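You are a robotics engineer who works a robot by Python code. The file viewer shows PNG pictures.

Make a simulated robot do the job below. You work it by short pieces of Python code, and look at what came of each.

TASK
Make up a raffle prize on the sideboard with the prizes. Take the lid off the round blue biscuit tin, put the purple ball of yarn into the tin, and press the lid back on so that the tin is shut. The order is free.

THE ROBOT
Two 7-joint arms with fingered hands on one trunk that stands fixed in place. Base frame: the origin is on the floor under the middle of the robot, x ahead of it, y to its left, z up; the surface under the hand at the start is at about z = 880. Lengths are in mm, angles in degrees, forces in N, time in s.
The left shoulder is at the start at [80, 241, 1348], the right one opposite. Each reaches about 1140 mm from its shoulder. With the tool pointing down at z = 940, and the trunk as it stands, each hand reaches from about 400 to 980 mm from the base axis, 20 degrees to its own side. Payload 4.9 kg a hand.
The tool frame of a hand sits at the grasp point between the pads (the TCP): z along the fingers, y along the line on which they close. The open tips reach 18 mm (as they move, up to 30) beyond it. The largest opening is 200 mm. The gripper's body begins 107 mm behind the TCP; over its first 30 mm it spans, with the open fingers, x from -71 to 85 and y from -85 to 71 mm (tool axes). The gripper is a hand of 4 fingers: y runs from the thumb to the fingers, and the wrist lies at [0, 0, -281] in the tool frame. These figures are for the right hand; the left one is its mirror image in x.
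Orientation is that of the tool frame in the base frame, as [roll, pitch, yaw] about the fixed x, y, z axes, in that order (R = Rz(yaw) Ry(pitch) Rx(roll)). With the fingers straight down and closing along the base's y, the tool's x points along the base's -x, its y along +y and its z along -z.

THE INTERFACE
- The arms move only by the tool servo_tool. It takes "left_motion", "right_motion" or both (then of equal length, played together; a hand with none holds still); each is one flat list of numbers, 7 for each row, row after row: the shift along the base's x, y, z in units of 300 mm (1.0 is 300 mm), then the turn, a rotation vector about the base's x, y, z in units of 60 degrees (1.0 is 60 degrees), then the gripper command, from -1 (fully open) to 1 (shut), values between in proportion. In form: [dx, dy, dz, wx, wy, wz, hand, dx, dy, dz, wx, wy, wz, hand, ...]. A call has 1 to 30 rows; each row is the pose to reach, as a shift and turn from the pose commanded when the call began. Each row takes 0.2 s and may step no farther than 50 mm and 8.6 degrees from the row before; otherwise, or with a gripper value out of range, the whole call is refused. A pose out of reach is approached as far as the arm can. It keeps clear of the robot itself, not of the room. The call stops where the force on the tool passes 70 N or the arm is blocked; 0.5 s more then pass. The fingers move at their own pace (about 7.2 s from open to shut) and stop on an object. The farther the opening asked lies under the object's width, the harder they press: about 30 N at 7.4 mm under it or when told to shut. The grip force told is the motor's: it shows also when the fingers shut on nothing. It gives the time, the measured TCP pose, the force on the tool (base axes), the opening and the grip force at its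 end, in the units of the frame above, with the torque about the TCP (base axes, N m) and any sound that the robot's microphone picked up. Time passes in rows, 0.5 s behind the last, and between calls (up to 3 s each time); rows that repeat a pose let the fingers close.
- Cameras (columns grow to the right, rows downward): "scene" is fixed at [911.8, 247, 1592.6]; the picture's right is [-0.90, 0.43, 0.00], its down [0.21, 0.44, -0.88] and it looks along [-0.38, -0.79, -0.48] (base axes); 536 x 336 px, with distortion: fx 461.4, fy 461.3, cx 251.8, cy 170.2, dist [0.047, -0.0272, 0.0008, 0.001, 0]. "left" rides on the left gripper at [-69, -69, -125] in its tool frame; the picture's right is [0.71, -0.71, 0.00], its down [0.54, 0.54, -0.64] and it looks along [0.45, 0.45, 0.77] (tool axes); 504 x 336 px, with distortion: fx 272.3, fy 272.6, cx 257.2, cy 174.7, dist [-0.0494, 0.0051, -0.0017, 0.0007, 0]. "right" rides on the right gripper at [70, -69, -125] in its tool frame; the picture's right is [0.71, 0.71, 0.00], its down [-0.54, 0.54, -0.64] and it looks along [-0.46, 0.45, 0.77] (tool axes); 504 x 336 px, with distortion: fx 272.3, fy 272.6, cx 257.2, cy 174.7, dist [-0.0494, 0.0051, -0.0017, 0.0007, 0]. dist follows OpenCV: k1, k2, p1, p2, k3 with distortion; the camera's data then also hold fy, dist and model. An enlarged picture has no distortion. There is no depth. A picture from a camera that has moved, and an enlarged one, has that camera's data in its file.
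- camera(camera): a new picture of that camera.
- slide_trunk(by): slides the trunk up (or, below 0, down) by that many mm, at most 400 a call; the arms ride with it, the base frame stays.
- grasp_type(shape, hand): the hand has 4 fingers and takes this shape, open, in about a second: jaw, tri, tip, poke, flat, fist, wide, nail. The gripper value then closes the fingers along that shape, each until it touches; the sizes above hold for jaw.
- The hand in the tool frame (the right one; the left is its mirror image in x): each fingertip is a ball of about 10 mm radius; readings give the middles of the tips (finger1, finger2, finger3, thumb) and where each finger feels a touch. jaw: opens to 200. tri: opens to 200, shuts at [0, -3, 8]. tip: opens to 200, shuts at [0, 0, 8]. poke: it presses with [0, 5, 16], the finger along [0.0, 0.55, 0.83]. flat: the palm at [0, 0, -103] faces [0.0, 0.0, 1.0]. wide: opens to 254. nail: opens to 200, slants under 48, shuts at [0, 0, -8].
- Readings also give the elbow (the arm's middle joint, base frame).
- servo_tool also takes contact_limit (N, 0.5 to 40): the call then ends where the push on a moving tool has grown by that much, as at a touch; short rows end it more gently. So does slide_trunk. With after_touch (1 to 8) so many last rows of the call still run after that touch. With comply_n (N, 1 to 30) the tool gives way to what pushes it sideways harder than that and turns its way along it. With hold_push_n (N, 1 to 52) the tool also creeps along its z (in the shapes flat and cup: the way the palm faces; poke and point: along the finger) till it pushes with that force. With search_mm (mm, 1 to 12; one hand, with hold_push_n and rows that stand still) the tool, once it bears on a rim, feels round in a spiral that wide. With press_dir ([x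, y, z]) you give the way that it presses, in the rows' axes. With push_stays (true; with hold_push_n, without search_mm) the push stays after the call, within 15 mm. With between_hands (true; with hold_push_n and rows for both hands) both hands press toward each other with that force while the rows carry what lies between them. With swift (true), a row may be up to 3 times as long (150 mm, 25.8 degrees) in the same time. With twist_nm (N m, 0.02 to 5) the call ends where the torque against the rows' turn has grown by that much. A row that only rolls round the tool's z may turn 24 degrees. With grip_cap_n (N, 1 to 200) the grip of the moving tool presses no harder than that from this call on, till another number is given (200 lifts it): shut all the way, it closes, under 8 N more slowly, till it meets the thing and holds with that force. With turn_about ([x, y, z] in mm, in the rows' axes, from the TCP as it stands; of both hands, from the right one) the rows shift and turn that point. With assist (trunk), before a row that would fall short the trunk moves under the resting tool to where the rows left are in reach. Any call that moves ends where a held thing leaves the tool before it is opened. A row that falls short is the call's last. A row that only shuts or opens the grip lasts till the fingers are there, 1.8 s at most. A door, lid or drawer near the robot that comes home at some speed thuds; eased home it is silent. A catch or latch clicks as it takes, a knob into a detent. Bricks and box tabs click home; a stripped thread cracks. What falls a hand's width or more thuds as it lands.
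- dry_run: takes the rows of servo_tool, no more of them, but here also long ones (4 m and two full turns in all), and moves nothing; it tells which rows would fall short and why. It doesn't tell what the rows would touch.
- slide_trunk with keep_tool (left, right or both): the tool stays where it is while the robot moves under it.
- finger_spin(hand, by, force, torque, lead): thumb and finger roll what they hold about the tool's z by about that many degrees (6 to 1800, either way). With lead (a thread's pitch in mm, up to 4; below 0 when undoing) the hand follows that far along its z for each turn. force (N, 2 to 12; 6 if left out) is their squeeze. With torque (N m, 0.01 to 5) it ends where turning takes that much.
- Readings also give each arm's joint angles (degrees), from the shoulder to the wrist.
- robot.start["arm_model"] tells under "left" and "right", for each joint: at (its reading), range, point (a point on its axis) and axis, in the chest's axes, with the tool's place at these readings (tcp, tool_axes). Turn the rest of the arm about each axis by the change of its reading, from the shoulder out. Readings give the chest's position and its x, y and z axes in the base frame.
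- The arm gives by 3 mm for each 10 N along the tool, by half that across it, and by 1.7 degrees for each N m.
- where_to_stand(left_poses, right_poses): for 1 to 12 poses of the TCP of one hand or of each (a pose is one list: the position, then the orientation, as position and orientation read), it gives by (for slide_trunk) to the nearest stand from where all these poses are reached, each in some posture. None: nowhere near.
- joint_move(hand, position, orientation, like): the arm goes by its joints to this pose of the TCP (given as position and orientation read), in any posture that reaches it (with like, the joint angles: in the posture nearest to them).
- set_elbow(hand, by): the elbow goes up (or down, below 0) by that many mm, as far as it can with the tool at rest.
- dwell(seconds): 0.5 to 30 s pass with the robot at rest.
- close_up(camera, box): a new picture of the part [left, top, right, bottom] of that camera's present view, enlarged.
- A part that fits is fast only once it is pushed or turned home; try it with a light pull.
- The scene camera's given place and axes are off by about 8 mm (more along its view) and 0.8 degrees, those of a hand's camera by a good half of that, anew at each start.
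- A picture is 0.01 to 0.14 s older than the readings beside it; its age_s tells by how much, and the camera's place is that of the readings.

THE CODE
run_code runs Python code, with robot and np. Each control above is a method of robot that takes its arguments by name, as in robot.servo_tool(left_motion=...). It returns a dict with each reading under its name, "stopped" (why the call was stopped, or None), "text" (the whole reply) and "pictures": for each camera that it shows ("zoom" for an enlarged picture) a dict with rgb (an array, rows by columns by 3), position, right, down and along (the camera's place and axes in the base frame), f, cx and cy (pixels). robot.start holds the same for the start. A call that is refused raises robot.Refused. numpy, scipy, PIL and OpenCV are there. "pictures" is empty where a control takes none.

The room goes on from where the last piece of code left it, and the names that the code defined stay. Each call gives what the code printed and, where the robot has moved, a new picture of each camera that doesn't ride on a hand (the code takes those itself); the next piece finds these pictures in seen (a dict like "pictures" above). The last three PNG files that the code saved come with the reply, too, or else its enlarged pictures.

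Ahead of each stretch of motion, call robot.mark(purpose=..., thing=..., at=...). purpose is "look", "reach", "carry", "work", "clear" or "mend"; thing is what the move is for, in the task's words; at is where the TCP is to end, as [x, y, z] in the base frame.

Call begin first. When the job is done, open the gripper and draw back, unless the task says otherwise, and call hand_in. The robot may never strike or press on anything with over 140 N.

Request:
begin()

```text
The code runs in /workdir/runs/start0.
t: 0.0
left_position: [587.3, -3.8, 1244.6]
left_orientation: [179.9, -0.1, -180.0]
left_ft_force: [0.6, -1.0, -0.7]
left_wrist_torque: [0.04, 0.02, 0.0]
left_width: 200.0
left_grasp_force: 0.0
left_shape: jaw
left_fingertips: [[-110.0, 0.4, 8.1], [-0.7, 110.3, 8.1], [109.8, 0.5, 8.2], [0.2, -110.4, 7.7]]
left_joint angles: [26.0, 102.5, -77.0, 105.7, -74.5, 98.8, -7.6]
left_elbow: [487.7, 395.4, 1455.6]
right_position: [241.3, -723.7, 1249.1]
right_orientation: [180.0, -0.1, -180.0]
right_ft_force: [1.0, 0.0, 0.8]
right_wrist_torque: [-0.02, 0.03, -0.01]
right_width: 200.0
right_grasp_force: 0.0
right_shape: jaw
right_fingertips: [[108.6, 0.0, 7.8], [0.0, 108.8, 8.2], [-108.7, -0.1, 8.4], [0.2, -110.4, 8.1]]
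right_joint angles: [15.0, 107.2, 77.3, 114.1, 69.3, 94.1, -41.8]
right_elbow: [478.6, -388.8, 1492.1]
trunk travel left (down, up): [-366.0, 474.0]
chest position: [5.0, -3.0, 1348.7]
chest axes: [[1.0, 0.0, -0.0044], [0.0, 1.0, 0.0016], [0.0044, -0.0016, 1.0]]
at 0 s; pictures: scene
```

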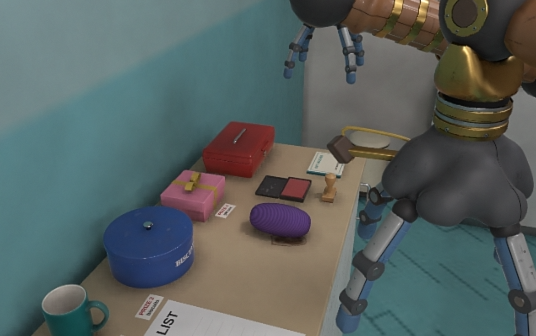

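```python
from PIL import Image
import cv2
print(robot.start.keys())
for k,v in robot.start.items():
    if k not in('pictures','text'): print(k,v)
def save(p,name,s=2):
    im=Image.fromarray(p['rgb']); im=im.resize((im.width*s,im.height*s),Image.LANCZOS); im.save(name)
P0={}
for c in ['scene','left','right']:
    r=robot.camera(camera=c); p=r['pictures'][c]; P0[c]=p
    print(c,{k:v for k,v in p.items() if k!='rgb'})
    save(p,c+'.png')
```

```text
dict_keys(['stopped', 'text', 't', 'left_position', 'left_orientation', 'left_ft_force', 'left_wrist_torque', 'left_width', 'left_grasp_force', 'left_shape', 'left_fingertips', 'left_joint angles', 'left_elbow', 'right_position', 'right_orientation', 'right_ft_force', 'right_wrist_torque', 'right_width', 'right_grasp_force', 'right_shape', 'right_fingertips', 'right_joint angles', 'right_elbow', 'trunk travel left (down, up)', 'chest position', 'chest axes', 'pictures', 'arm_model'])
stopped None
t 0.0
left_position [587.3, -3.8, 1244.6]
left_orientation [179.9, -0.1, -180.0]
left_ft_force [0.6, -1.0, -0.7]
left_wrist_torque [0.04, 0.02, 0.0]
left_width 200.0
left_grasp_force 0.0
left_shape jaw
left_fingertips [[-110.0, 0.4, 8.1], [-0.7, 110.3, 8.1], [109.8, 0.5, 8.2], [0.2, -110.4, 7.7]]
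left_joint angles [26.0, 102.5, -77.0, 105.7, -74.5, 98.8, -7.6]
left_elbow [487.7, 395.4, 1455.6]
right_position [241.3, -723.7, 1249.1]
right_orientation [180.0, -0.1, -180.0]
right_ft_force [1.0, 0.0, 0.8]
right_wrist_torque [-0.02, 0.03, -0.01]
right_width 200.0
right_grasp_force 0.0
right_shape jaw
right_fingertips [[108.6, 0.0, 7.8], [0.0, 108.8, 8.2], [-108.7, -0.1, 8.4], [0.2, -110.4, 8.1]]
right_joint angles [15.0, 107.2, 77.3, 114.1, 69.3, 94.1, -41.8]
right_elbow [478.6, -388.8, 1492.1]
trunk travel left (down, up) [-366.0, 474.0]
chest position [5.0, -3.0, 1348.7]
chest axes [[1.0, 0.0, -0.0044], [0.0, 1.0, 0.0016], [0.0044, -0.0016, 1.0]]
arm_model {'left': {'at': [25.96, 102.45, -76.95, 105.74, -74.48, 98.8, -7.58], 'range': [[-107.0, 107.0], [-66.0, 124.0], [-147.0, 147.0], [2.0, 147.0], [-164.0, 164.0], [-115.0, 115.0], [-172.0, 172.0]], 'point': [[73.6, 243.2, 110.4], [74.1, 243.0, 0.1], [191.7, 300.4, 29.5], [482.1, 397.2, 107.2], [538.4, 274.8, 139.0], [574.8, 0.0, 182.8], [575.3, -0.2, 112.8]], 'axis': [[-0.0044, 0.0016, 1.0], [0.4378, -0.8991, 0.0033], [-0.877, -0.4278, -0.2188], [0.2919, -0.1125, -0.9498], [-0.1296, 0.9793, -0.1558], [0.9912, 0.1323, 0.0073], [-0.0076, 0.0019, 1.0]], 'slides': [False, False, False, False, False, False, False], 'tcp': [576.9, -0.6, -98.0], 'tool_axes': [[-1.0, -0.0004, -0.0076], [-0.0004, 1.0, -0.0019], [0.0076, -0.0019, -1.0]]}, 'right': {'at': [14.97, 107.18, 77.34, 114.14, 69.32, 94.13, -41.76], 'range': [[-107.0, 107.0], [-66.0, 124.0], [-147.0, 147.0], [2.0, 147.0], [-164.0, 164.0], [-115.0, 115.0], [-172.0, 172.0]], 'point': [[73.6, -238.7, 111.2], [74.1, -238.8, 0.9], [197.7, -271.9, 41.1], [473.2, -387.3, 143.6], [414.8, -510.6, 167.5], [228.2, -719.4, 186.7], [228.8, -719.5, 116.7]], 'axis': [[0.0044, -0.0016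, -1.0], [-0.2583, -0.9661, 0.0004], [0.9217, -0.2463, 0.2997], [0.2258, -0.2875, -0.9308], [-0.6648, -0.7438, 0.0685], [0.7459, -0.666, 0.0073], [0.0078, -0.0021, -1.0]], 'slides': [False, False, False, False, False, False, False], 'tcp': [230.4, -720.0, -94.0], 'tool_axes': [[-1.0, 0.0, -0.0078], [0.0, 1.0, -0.0021], [0.0078, -0.0021, -1.0]]}}
scene {'position': array([ 911.8,  247. , 1592.6]), 'right': array([-0.9013,  0.4331,  0.    ]), 'down': array([ 0.2097,  0.4364, -0.875 ]), 'along': array([-0.379 , -0.7886, -0.4842]), 'f': 461.4, 'cx': 251.8, 'cy': 170.2, 'fy': 461.3, 'dist': array([ 0.047 , -0.0272,  0.0008,  0.001 ,  0.    ]), 'model': 'radial', 'age_s': 0.022}
left {'position': array([ 658.4,  -72.5, 1370.2]), 'right': array([-7.070e-01, -7.072e-01,  4.000e-04]), 'down': array([-0.541 ,  0.5412,  0.6438]), 'along': array([-0.4554,  0.455 , -0.7652]), 'f': 272.3, 'cx': 257.2, 'cy': 174.7, 'fy': 272.6, 'dist': array([-0.0494,  0.0051, -0.0017,  0.0007,  0.    ]), 'model': 'radial', 'age_s': 0.053}
right {'position': array([ 172. , -793.5, 1374. ]), 'right': array([-7.066e-01,  7.076e-01,  4.000e-04]), 'down': array([0.5429, 0.5418, 0.6418]), 'along': array([ 0.4539,  0.4537, -0.7669]), 'f': 272.3, 'cx': 257.2, 'cy': 174.7, 'fy': 272.6, 'dist': array([-0.0494,  0.0051, -0.0017,  0.0007,  0.    ]), 'model': 'radial', 'age_s': 0.041}
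at 0 s; pictures: scene.png, left.png, right.png
```

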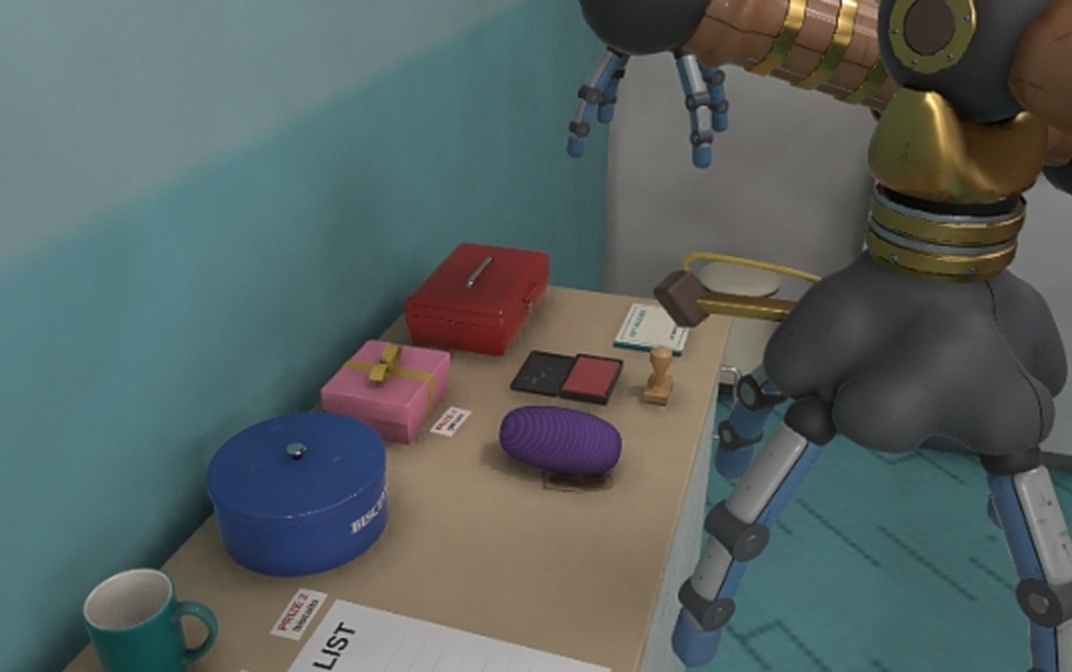

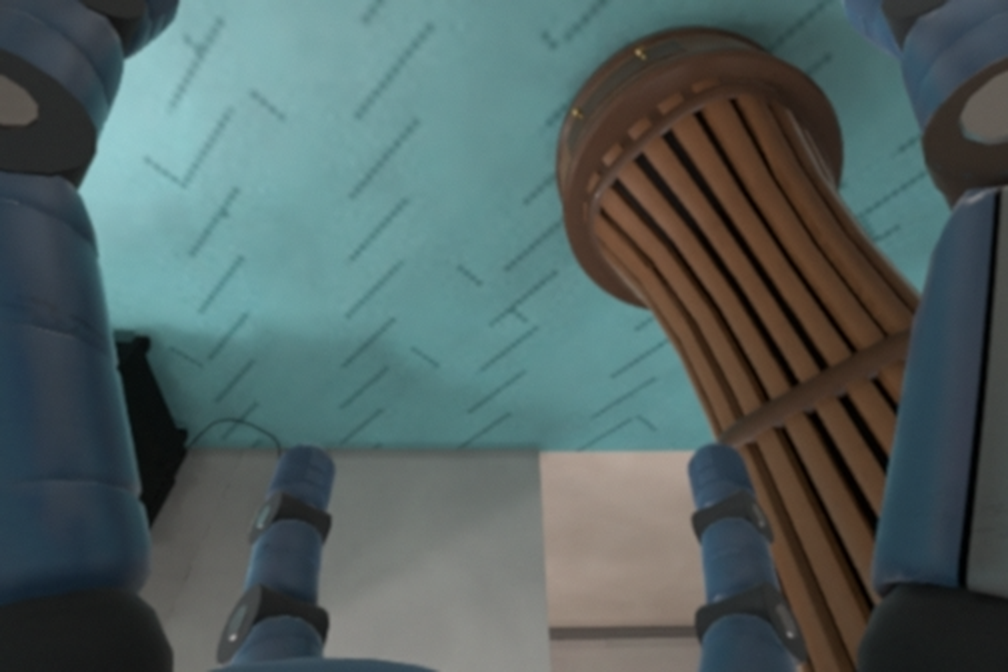

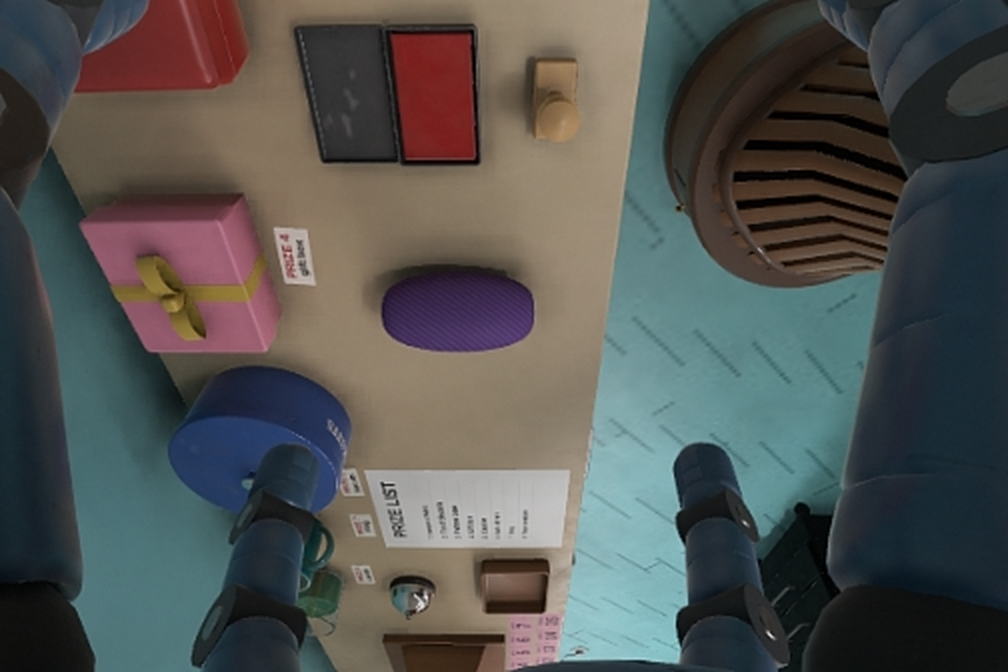

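```python
Z={}
Z['s_tin']=robot.close_up(camera='scene',box=[90,195,210,295])['pictures']['zoom']
Z['s_yarn']=robot.close_up(camera='scene',box=[230,185,330,255])['pictures']['zoom']
Z['r_tin']=robot.close_up(camera='right',box=[70,170,190,270])['pictures']['zoom']
for k,p in Z.items():
    print(k,p['rgb'].shape,{a:b for a,b in p.items() if a!='rgb'}); save(p,k+'.png',1)
```

```text
s_tin (332, 536, 3) {'position': array([ 911.8,  247. , 1592.6]), 'right': array([-0.9013,  0.4331,  0.    ]), 'down': array([ 0.2097,  0.4364, -0.875 ]), 'along': array([-0.379 , -0.7886, -0.4842]), 'f': 1534.8, 'cx': 605.1, 'cy': -81.9, 'age_s': 0.022}
s_yarn (332, 536, 3) {'position': array([ 911.8,  247. , 1592.6]), 'right': array([-0.9013,  0.4331,  0.    ]), 'down': array([ 0.2097,  0.4364, -0.875 ]), 'along': array([-0.379 , -0.7886, -0.4842]), 'f': 2191.5, 'cx': 134.3, 'cy': -70.3, 'age_s': 0.022}
r_tin (332, 504, 3) {'position': array([ 172. , -793.5, 1374. ]), 'right': array([-7.066e-01,  7.076e-01,  4.000e-04]), 'down': array([0.5429, 0.5418, 0.6418]), 'along': array([ 0.4539,  0.4537, -0.7669]), 'f': 874.1, 'cx': 670.6, 'cy': 15.1, 'age_s': 0.041}
at 0 s; pictures: s_tin.png, s_yarn.png, r_tin.png
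```

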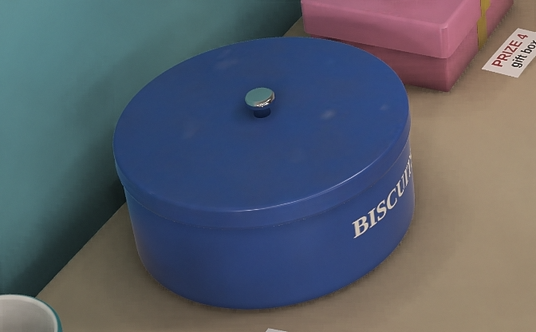

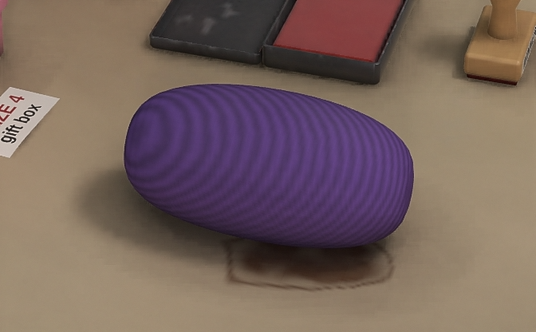

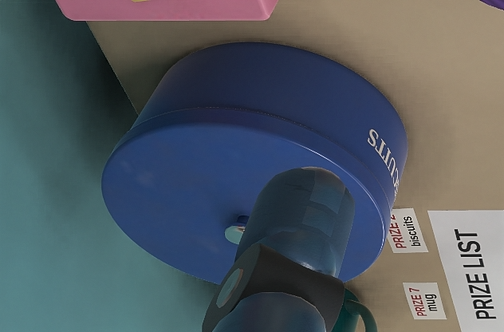

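```python
def ray(p,u,v):
    f=p['f'];fy=p.get('fy',f)
    if 'dist' in p and p['dist'] is not None:
        K=np.array([[f,0,p['cx']],[0,fy,p['cy']],[0,0,1.]])
        x,y=cv2.undistortPoints(np.array([[[u,v]]],float),K,np.array(p['dist'],float))[0,0]
    else: x,y=(u-p['cx'])/f,(v-p['cy'])/fy
    d=x*np.array(p['right'])+y*np.array(p['down'])+np.array(p['along'])
    return np.array(p['position'],float),d/np.linalg.norm(d)
def onz(p,u,v,z):
    o,d=ray(p,u,v); return o+d*(z-o[2])/d[2]
def proj(p,X):
    X=np.atleast_2d(X)-np.array(p['position'])
    c=np.stack([X@np.array(p['right']),X@np.array(p['down']),X@np.array(p['along'])],1)
    f=p['f'];fy=p.get('fy',f)
    K=np.array([[f,0,p['cx']],[0,fy,p['cy']],[0,0,1.]])
    d=np.array(p['dist'],float) if p.get('dist') is not None else np.zeros(5)
    return cv2.projectPoints(c,np.zeros(3),np.zeros(3),K,d)[0][:,0]
def tri(*obs):
    A=np.zeros((3,3));b=np.zeros(3);R=[]
    for p,u,v in obs:
        o,d=ray(p,u,v);M=np.eye(3)-np.outer(d,d);A+=M;b+=M@o;R.append((M,o))
    X=np.linalg.solve(A,b)
    return X.round(1),[round(float(np.linalg.norm(M@(X-o))),1) for M,o in R]
np.set_printoptions(suppress=True,precision=1)
print('knob',tri((Z['s_tin'],260,96),(Z['r_tin'],238,235)))
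print('yarn',tri((Z['s_yarn'],268,165),(P0['right'],229,155.5)))
S,Rr=P0['scene'],P0['right']
print('paper corner',tri((S,337/2,600/2),(Rr,364/2,471/2)))
print('prize4 c',tri((S,451/2,422/2),(Rr,295/2,257/2)))
print('prize2 c',tri((S,299/2,614/2),(Rr,350/2,482/2)))
print('stamp top',tri((S,661/2,355/2),(Rr,558/2,121/2)))
for n,(u,v) in dict(edge1=(649,0),edge2=(593,430),back1=(52,150),back2=(187,405),paper1=(364,471),paper2=(569,471),paper3=(561,547),paper4=(388,547),p4=(295,257),pad1=(481,163),pad2=(322,163),gift1=(283,310),gift2=(247,195)).items():
    print(n,onz(Rr,u/2,v/2,880))
for n,(u,v) in dict(paper1=(337,600),p4=(451,422),edge1=(642,660),edge2=(732,320),back1=(165,565),back2=(400,320)).items():
    print('S',n,onz(S,u/2,v/2,880))
Z['s_knob']=robot.close_up(camera='scene',box=[118,205,178,245])['pictures']['zoom']
Z['r_yarn']=robot.close_up(camera='right',box=[180,120,280,190])['pictures']['zoom']
Z['r_knob']=robot.close_up(camera='right',box=[80,200,164,256])['pictures']['zoom']
for k in ['s_knob','r_yarn','r_knob']: save(Z[k],k+'.png',2)
```

```text
knob (array([ 758.4, -636.2,  985. ]), [11.3, 11.3])
yarn (array([ 437.8, -596.2,  917.9]), [9.8, 9.8])
paper corner (array([ 765.1, -491. ,  883.2]), [13.0, 13.0])
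prize4 c (array([ 525.2, -746.4,  882. ]), [10.8, 10.8])
prize2 c (array([ 805.1, -490. ,  881.5]), [12.0, 12.0])
stamp top (array([ 234.4, -673. ,  948.6]), [8.1, 8.1])
edge1 [ 139.2 -677.7  880. ]
edge2 [ 489.9 -325.5  880. ]
back1 [ 599.  -978.9  880. ]
back2 [ 838.4 -739.6  880. ]
paper1 [ 785.  -493.1  880. ]
paper2 [ 571.9 -281.2  880. ]
paper3 [ 721.  -131.9  880. ]
paper4 [ 932.9 -341.7  880. ]
p4 [ 537.5 -752.2  880. ]
pad1 [ 327.7 -681.4  880. ]
pad2 [ 431.3 -786.7  880. ]
gift1 [ 607.7 -726.3  880. ]
gift2 [ 509.8 -822.   880. ]
S paper1 [ 757.1 -480.4  880. ]
S p4 [ 519.5 -736.1  880. ]
S edge1 [ 511.5 -274.   880. ]
S edge2 [ -17.  -812.9  880. ]
S back1 [ 911.8 -614.7  880. ]
S back2 [  478.8 -1051.2   880. ]
at 0 s; pictures: s_knob.png, r_yarn.png, r_knob.png
```

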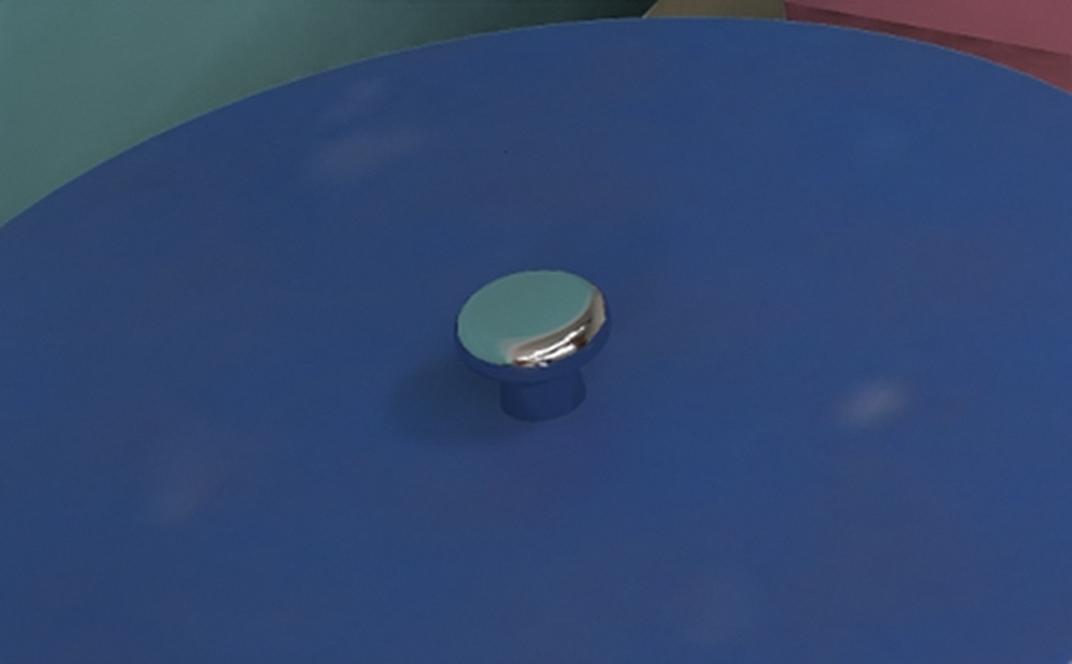

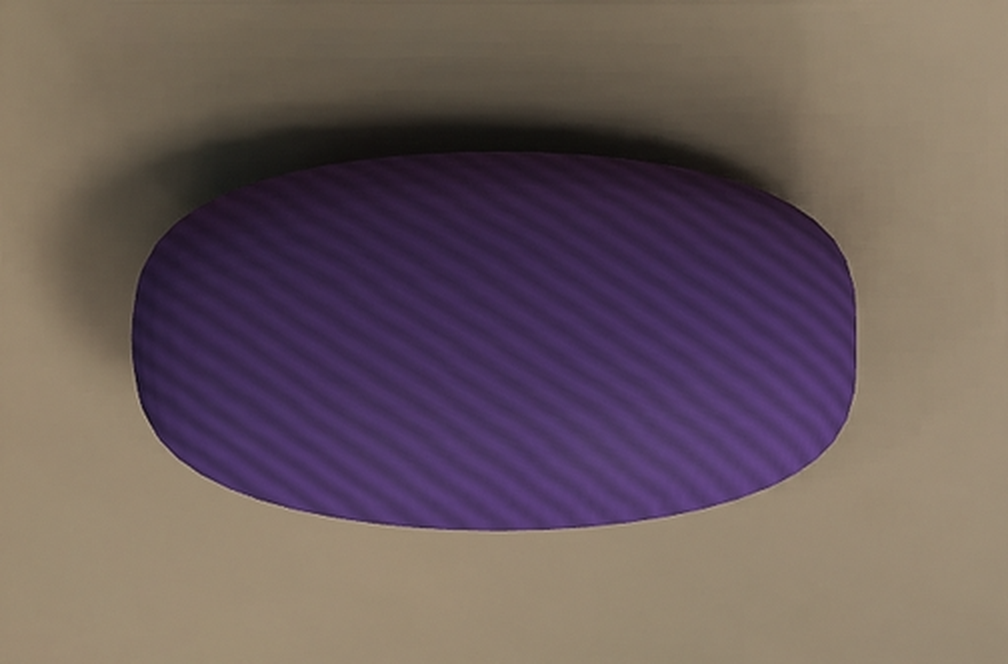

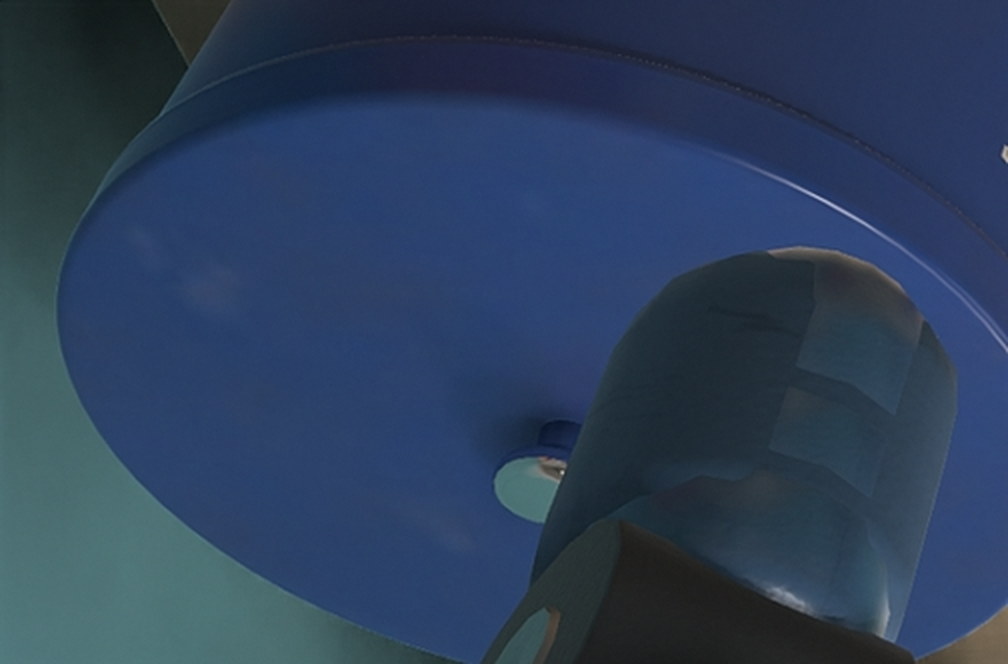

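```python
def cu(cam,box,name,s=2):
    p=robot.close_up(camera=cam,box=box)['pictures']['zoom']; Z[name]=p; save(p,name+'.png',s); return p
cu('scene',[272,25,380,92],'s_hand')
cu('scene',[200,160,350,254],'s_mid')
cu('right',[125,0,305,150],'r_mid');
```

```text
at 0 s; pictures: s_hand.png, s_mid.png, r_mid.png
```

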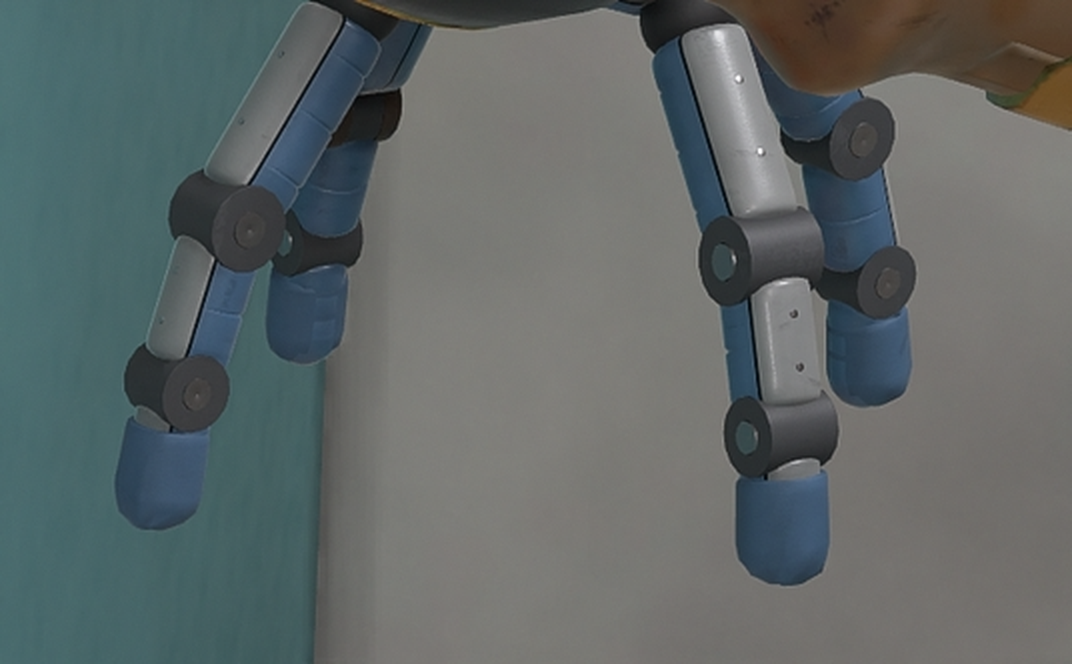

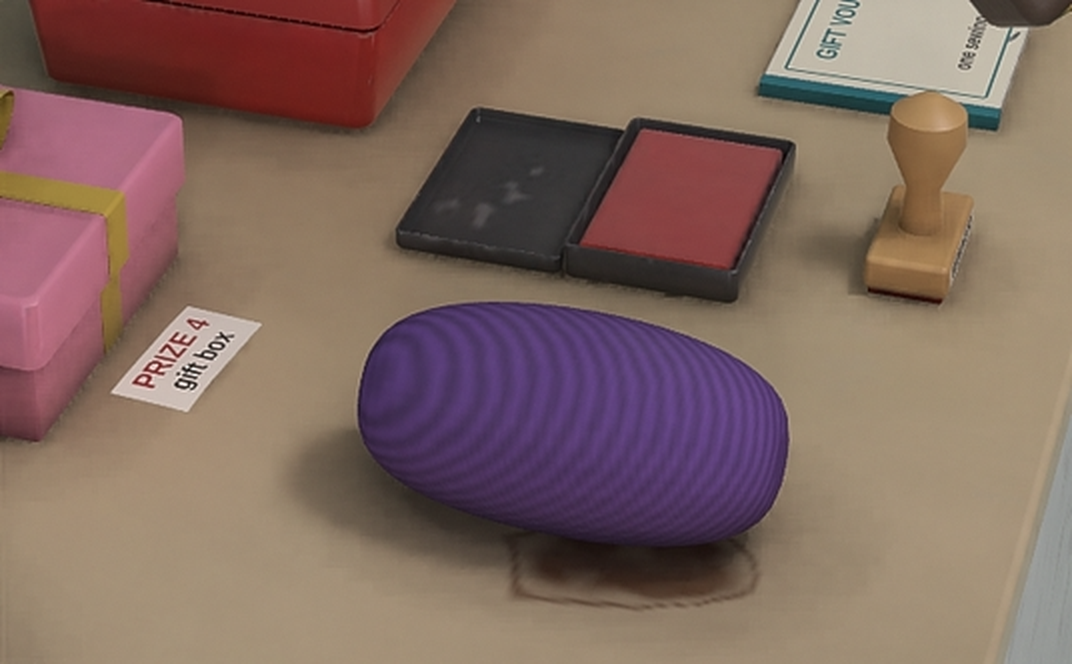

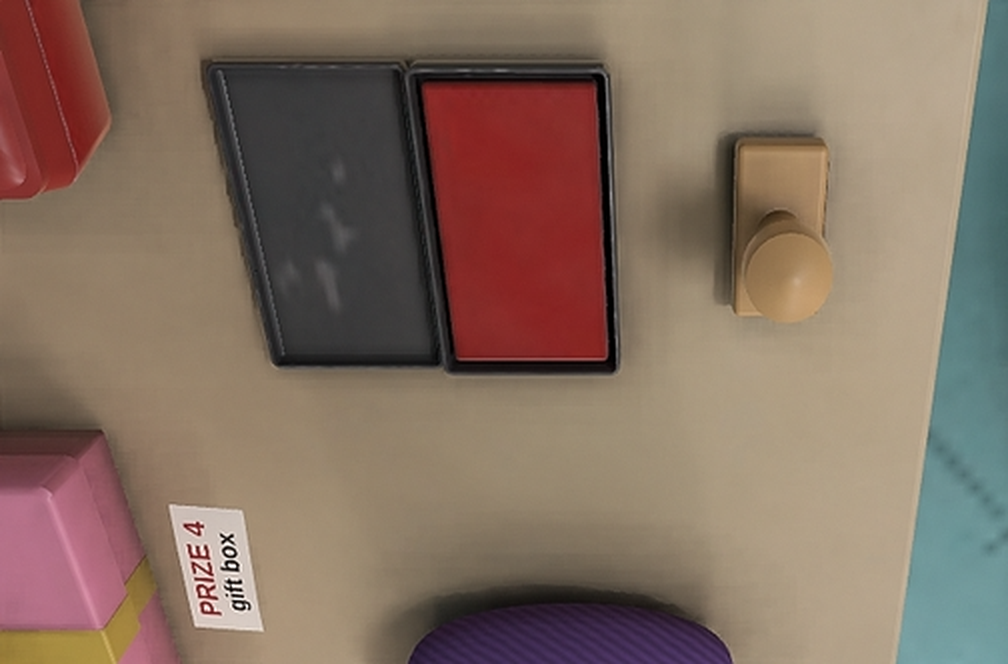

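```python
cu('scene',[120,280,210,336],'s_card')
cu('right',[160,220,240,274],'r_card')
cu('right',[310,205,400,265],'r_tip');
```

```text
at 0 s; pictures: s_card.png, r_card.png, r_tip.png
```

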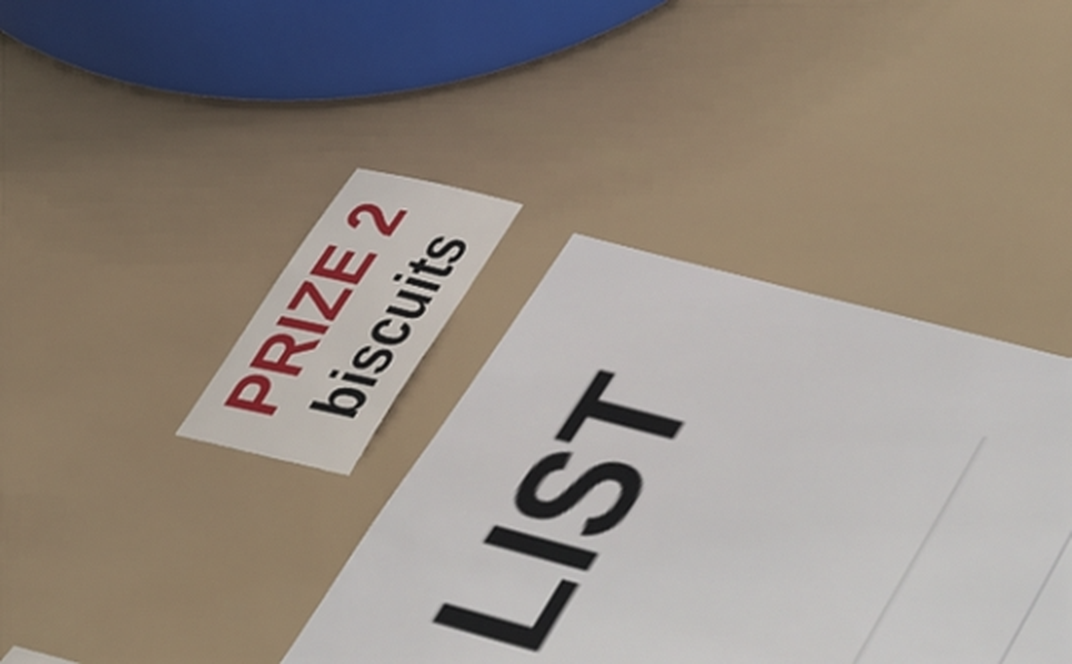

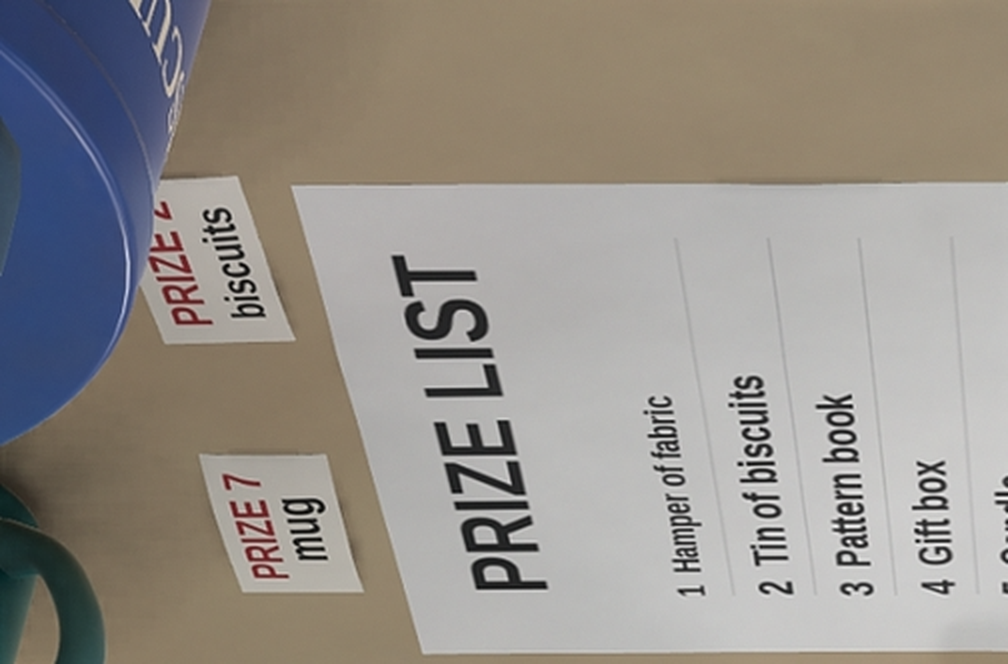

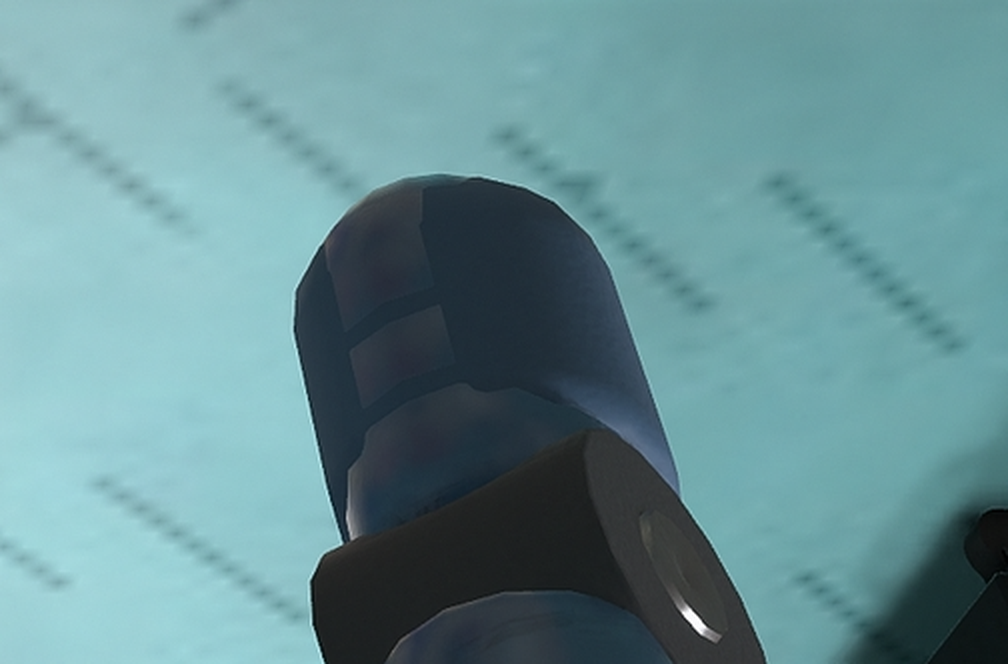

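```python
from scipy.spatial.transform import Rotation as Rot
from scipy.optimize import least_squares
def Rof(o): return Rot.from_euler('xyz',o,degrees=True).as_matrix()
def corr(p,e):
    A=np.stack([p['right'],p['down'],p['along']],1)
    q=dict(p);B=A@Rot.from_rotvec(np.radians(e[3:6])).as_matrix()
    q['position']=np.array(p['position'])+A@e[:3];q['right'],q['down'],q['along']=B.T
    return q
OBS=[] # (name or fixed xyz, pic, cam, u2, v2, sigma px in native)
def ob(n,k,u,v,s=0.4,sc=2): OBS.append((n,Z[k],k[0],(u+.5)/sc-.5,(v+.5)/sc-.5,s))
for n,a,b in [('c4a',(188,306),(169,504)),('c4b',(262,324),(243,510)),('c4c',(188,411),(263,631)),('c4d',(111,393),(195,628)),
              ('pa',(642,128),(423,80)),('pb',(782,150),(596,82)),('pc',(731,269),(607,361)),('pd',(580,245),(457,360)),('stamp',(929,95),(793,282))]:
    ob(n,'s_mid',*a);ob(n,'r_mid',*b)
for n,a,b in [('c2b',(523,205),(238,176)),('c2c',(349,475),(295,341)),('c2d',(176,434),(164,344)),('pap',(574,233),(291,185)),('l1',(986,436),(676,238)),('c7a',(14,646),(199,454))]:
    ob(n,'s_card',*a);ob(n,'r_card',*b)
ob('knob','s_knob',530,316);ob('knob','r_knob',540,488,0.6)
st=robot.start;Rt=Rof(st['right_orientation']);tp=np.array(st['right_position'])
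tips=np.array([[110,0,8],[0,110,8],[-110,0,8],[0,-110,8.]])@Rt.T+tp
print(proj(Z['s_hand'],tips)*2, proj(Z['r_tip'],tips)*2, proj(Z['r_knob'],tips)*2)
for t,a in zip(tips,[(868,370),(783,543),(158,490),(305,328)]): ob(t,'s_hand',*a,0.7)
ob(tips[1],'r_tip',452,315,2);ob(tips[2],'r_knob',785,400,2)
E={'s':np.zeros(6),'r':np.zeros(6)};PT={}
def BA(verbose=True):
    names=sorted({o[0] for o in OBS if isinstance(o[0],str)})
    x0=[E['s'],E['r']]
    for n in names: x0.append(tri(*[(o[1],o[3],o[4]) for o in OBS if isinstance(o[0],str) and o[0]==n])[0])
    x0=np.concatenate(x0)
    def res(x):
        e={'s':x[:6],'r':x[6:12]};pts=dict(zip(names,x[12:].reshape(-1,3)))
        r=[x[:6]/[8,8,12,.8,.8,.8],x[6:12]/[4,4,5,.45,.45,.45]]
        for n,p,c,u,v,s in OBS:
            X=pts[n] if isinstance(n,str) else n
            r.append((proj(corr(p,e[c]),X)[0]-[u,v])/(p['f']/(461.4 if c=='s' else 272.3))/s)
        return np.concatenate(r)
    s=least_squares(res,x0,loss='soft_l1',x_scale='jac')
    E['s'],E['r']=s.x[:6],s.x[6:12];PT.update(dict(zip(names,s.x[12:].reshape(-1,3))))
    sd=np.sqrt(np.diag(np.linalg.inv(s.jac.T@s.jac)))
    with np.printoptions(precision=2): print(E,sd[:12])
    for i,n in enumerate(names): print(n,PT[n],sd[12+3*i:15+3*i])
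    if verbose: print(s.fun[12:])
BA()
```

```text
[[856.  395.2]
 [764.7 569.9]
 [141.2 505.1]
 [292.1 343.1]] [[ 1425.9 -2094.6]
 [  502.6   350.5]
 [-1614.3   349.9]
 [-2530.8 -2092. ]] [[ 4182.9 -2163.8]
 [ 3204.5   427.1]
 [  961.3   426.5]
 [   -9.9 -2161.2]]
{'s': array([-2.73,  1.91, -4.1 , -0.05, -0.26,  0.92]), 'r': array([ 4.4 ,  3.99, 11.16, -0.11,  0.7 , -0.01])} [6.21 6.21 9.18 0.3  0.29 0.44 2.32 1.84 2.46 0.39 0.52 0.29]
c2b [ 775.8 -492.9  883.6] [5.  5.3 4.7]
c2c [ 820.3 -444.7  884. ] [5.3 5.6 5. ]
c2d [ 844.3 -467.1  883.9] [5.5 5.7 5.1]
c4a [ 516.5 -769.7  882.5] [3.2 3.9 3.9]
c4b [ 495.5 -744.5  882.4] [3.1 3.7 3.8]
c4c [ 545.4 -702.3  883. ] [3.4 3.9 3.8]
c4d [ 567.1 -726.7  883.2] [3.5 4.  4. ]
c7a [ 878.8 -433.4  884. ] [5.8 5.9 5.4]
knob [ 764.  -625.1  984.8] [4.4 4.6 4. ]
l1 [ 721.1 -404.2  884. ] [4.8 5.2 4.6]
pa [ 296.  -790.8  894.7] [2.6 3.1 3.6]
pap [ 769.7 -482.   883.7] [5.  5.3 4.7]
pb [ 253.  -747.5  894.8] [2.6 2.8 3.5]
pc [ 322.8 -677.   895.9] [2.7 2.9 3.3]
pd [ 366.2 -720.4  895.5] [2.7 3.1 3.4]
stamp [ 239.  -665.4  958.9] [2.4 2.3 2.8]
[ 0.   0.  -0.   0.   0.   0.  -0.   0.  -0.2 -0.1  0.2 -0.1 -0.3 -0.2
  0.2 -0.1  0.3  0.1 -0.2  0.   0.4  0.1 -0.2  0.  -1.  -0.1  0.5 -0.1
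 -0.3 -0.1  0.2 -0.   1.1  0.  -0.4  0.   0.1  0.1 -0.1  0.1 -0.  -0.
  0.  -0.  -0.  -0.   0.1 -0.   0.1  0.1 -0.1  0.   0.1  0.  -0.2  0.
  0.1  0.  -0.1  0.  -0.2 -0.1  0.3 -0.1  0.1 -0.  -0.3  0.3 -0.1  0.2
 -0.1 -0.   0.3  0.3  0.2  0.1]
at 0 s; pictures: none, as the robot has not moved
```

```python
def circ(P):
    P=np.array(P)[:,:2];A=np.c_[2*P,np.ones(len(P))];b=(P**2).sum(1);s=np.linalg.lstsq(A,b,rcond=None)[0]
    r=np.sqrt(s[2]+s[0]**2+s[1]**2);return s[:2],round(r,1),round(float(np.std(np.linalg.norm(P-s[:2],axis=1))),2)
ps=corr(Z['s_tin'],E['s'])
top=[(113,143),(130,101),(180,62),(240,42),(300,37),(350,45),(390,68),(409,110),(383,155),(320,193),(240,210),(170,203),(130,180)]
for z in (962,967,972): print(z,circ([onz(ps,u,v,z) for u,v in top]))
bot=[(145,268),(180,296),(240,308),(300,303),(350,284),(395,250),(412,222)]
for z in (880,883): print(z,circ([onz(ps,u,v,z) for u,v in bot]))
pk=corr(Z['s_knob'],E['s'])
k=PT['knob']
for dz in (0,-3,-6,-12,-15,-18): print(dz,proj(pk,k+[0,0,dz])*2)
d=(k-pk['position'])@pk['along'];print('knob d',155/2/pk['f']*d,'stem',85/2/pk['f']*d)
py=corr(Z['r_yarn'],E['r'])
print(tri((corr(Z['s_yarn'],E['s']),268.5,165.5),(py,247.5,170.5)))
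for uv in [(132,345),(857,340),(497,151),(497,531)]: print(onz(py,uv[0]/2,uv[1]/2,918))
o,d1=ray(py,248,75.5);o,d2=ray(py,248,265.5);print('yarn dia',2*np.sin(np.arccos(d1@d2)/2)*np.linalg.norm(onz(py,247.5,170.5,918)-o))
print(robot.where_to_stand(right_poses=[[764,-625,990,180,0,180],[764,-625,1090,180,0,180],[764,-625,925,180,0,180],[580,-455,915,180,0,180],[440,-590,920,180,0,180]])['text'])
def rows(ds,g): return [float(x) for d,gg in zip(ds,g) for x in (*(np.array(d)/300),0,0,0,gg)]
tgt=np.array([764,-625,1060.])-tp
print(robot.dry_run(right_motion=rows([tgt*(i+1)/14 for i in range(14)]+[tgt+[0,0,-70],tgt+[0,0,-135]],[0]*16))['text'])
```

```text
962 (array([ 762.5, -633.5]), np.float64(99.9), 0.5)
967 (array([ 763.7, -626.5]), np.float64(99.1), 0.5)
972 (array([ 764.9, -619.5]), np.float64(98.3), 0.49)
880 (array([ 762.3, -630.9]), np.float64(98.8), 0.33)
883 (array([ 763. , -627.2]), np.float64(98.4), 0.33)
0 [[528.4 314.6]]
-3 [[531.2 332.6]]
-6 [[533.9 350.5]]
-12 [[539.4 386.2]]
-15 [[542.2 404. ]]
-18 [[544.9 421.8]]
knob d 21.109580379272888 stem 11.576221498310938
(array([ 444.1, -586.5,  917.1]), [0.8, 0.8])
[ 500.4 -641.9  918. ]
[ 388.8 -532.2  918. ]
[ 408.2 -618.8  918. ]
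[ 484.3 -551.2  918. ]
yarn dia 81.65379379445751
by: 0.0
every row is in reach
right fingertips at the last pose, as now bent (base frame): [[654.0, -624.0, 918.0], [763.0, -515.0, 918.0], [872.0, -624.0, 918.0], [763.0, -734.0, 918.0]]
at 0 s; pictures: scene
```

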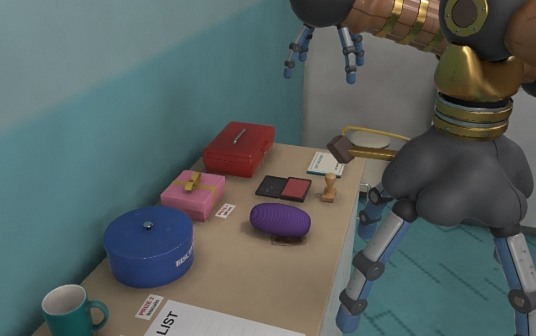

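```python
def gv(w): return float(np.clip(1-w/100,-1,1))
LAST=robot.start; CMD=np.array(LAST['right_position'],float)
def show(r):
    print('stopped',r['stopped'])
    for l in r['text'].split('\n'):
        if not l.startswith(('left','chest axes','trunk')): print(l)
def bez(ctrl,n):
    from math import comb
    C=np.array(ctrl,float);m=len(C)-1
    t=np.linspace(0,1,400);B=sum(comb(m,i)*(t**i*(1-t)**(m-i))[:,None]*C[i] for i in range(m+1))
    L=np.r_[0,np.cumsum(np.linalg.norm(np.diff(B,axis=0),axis=1))]
    s=np.arange(1,n+1)/n;s=(0.5-0.5*np.cos(np.pi*s))*L[-1]
    return np.stack([np.interp(s,L,B[:,k]) for k in range(3)],1)
def go(path,g,**kw):
    global LAST,CMD
    path=np.array(path,float)
    if np.isscalar(g): g=[g]*len(path)
    r=robot.servo_tool(right_motion=rows(path-CMD,g),**kw);LAST=r
    CMD=path[-1].copy() if (r['stopped'] is None and 'hold_push_n' not in kw and 'comply_n' not in kw) else np.array(r['right_position'],float)
    show(r);print('CMD',CMD);return r
T=np.array([764,-625,1040.])
robot.mark(purpose='reach',thing='lid of the round blue biscuit tin',at=[764,-625,990])
go(bez([CMD,[700,-637,1200],T],26),gv(60))
p=robot.camera(camera='right')['pictures']['right'];Z['r_1']=p;save(p,'r_1.png')
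c=proj(corr(S,E['s']),[764,-625,1010])[0]
cu('scene',[int(c[0]-45),int(c[1]-30),int(c[0]+45),int(c[1]+30)],'s_1z')
cu('right',[167,90,347,210],'r_1z');
```

```text
stopped None
t: 6.2
right_position: [762.6, -624.1, 1041.3]
right_orientation: [180.0, -0.1, -180.0]
right_ft_force: [0.2, -0.3, -0.2]
right_wrist_torque: [-0.01, 0.0, 0.01]
right_width: 61.2
right_grasp_force: 0.0
right_shape: jaw
right_fingertips: [[39.9, 0.4, 7.8], [-0.2, 39.1, 8.1], [-40.5, -0.3, 8.4], [0.1, -41.1, 8.2]]
right_joint angles: [-0.6, 88.9, 91.3, 62.9, 90.6, 88.3, 27.7]
right_elbow: [524.3, -275.3, 1341.6]
right joints allow a turn about the tool's z of: [140.0, -200.0]
chest position: [7.4, -2.2, 1347.6]
CMD [ 764. -625. 1040.]
at 6 s; pictures: scene, r_1.png, s_1z.png, r_1z.png
```

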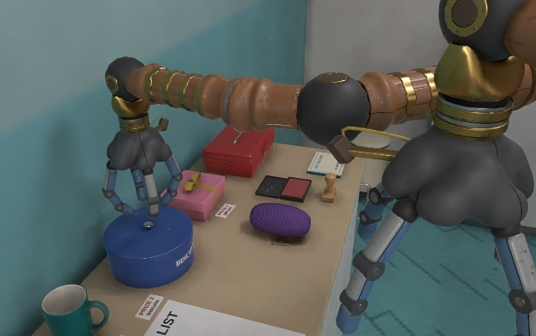

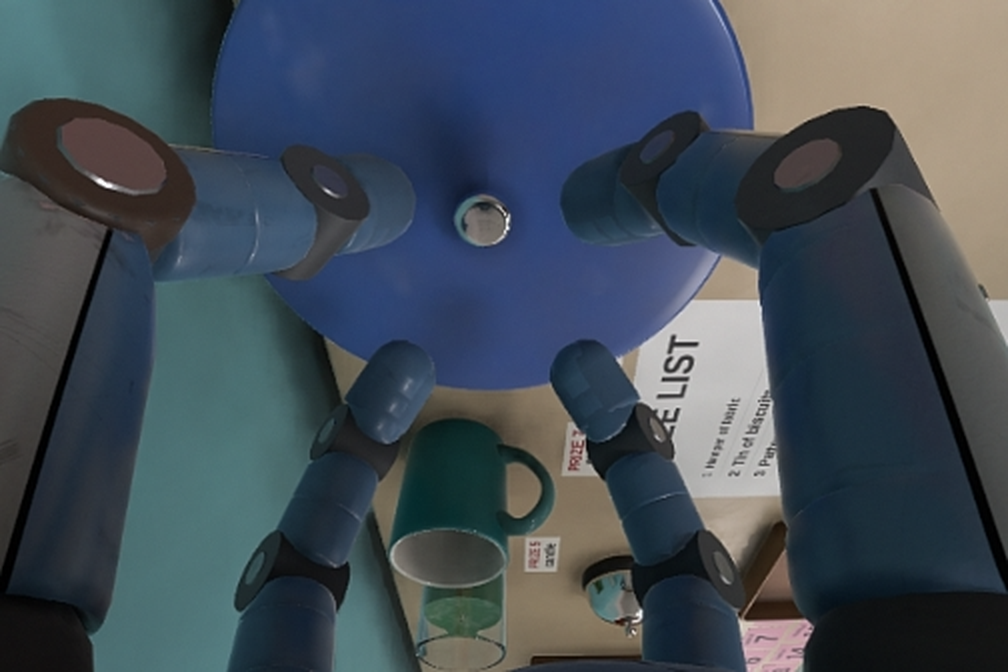

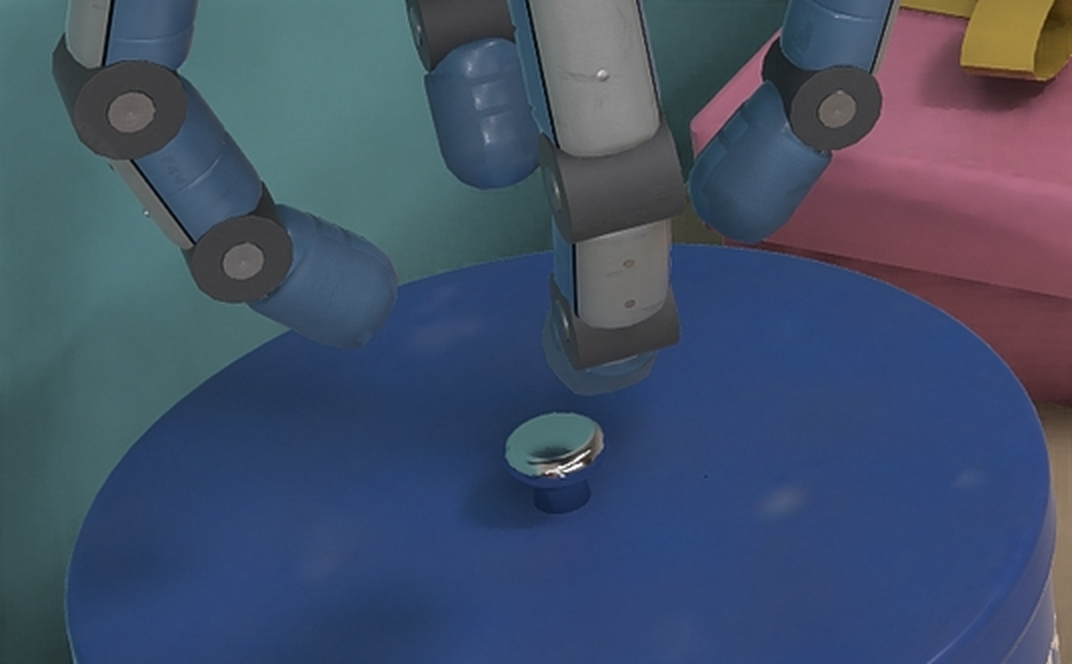

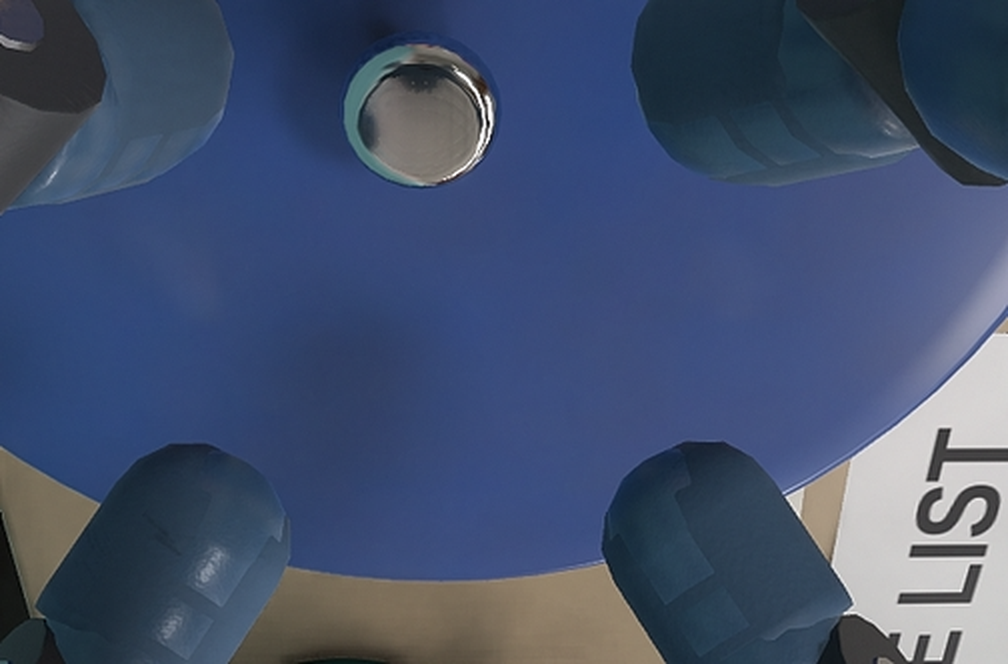

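```python
cu('right',[270,140,400,256],'r_1c')
cu('scene',[90,140,200,230],'s_1h')
def tipsW(r,w):
    a=w/2+10
    return np.array([[a,0,8],[0,a,8],[-a,0,8],[0,-a,8.]])@Rof(r['right_orientation']).T+np.array(r['right_position'])
t1=tipsW(LAST,60.5);R1=LAST
print(proj(corr(Z['s_1z'],E['s']),t1)*2);print(proj(corr(Z['r_1z'],E['r']),np.vstack([t1,PT['knob']]))*2);print(proj(Z['r_1z'],np.vstack([t1,PT['knob']]))*2)
```

```text
[[726.2 193.2]
 [583.5 346.1]
 [328.8 296. ]
 [480.6 147.8]]
[[759.9  65.8]
 [700.8 531. ]
 [203.2 531.3]
 [126.1  63.4]
 [442.2 109.6]]
[[802.6 139.5]
 [742.3 562.5]
 [275.6 562.7]
 [218.3 139.4]
 [495.5 162.1]]
at 6 s; pictures: r_1c.png, s_1h.png
```

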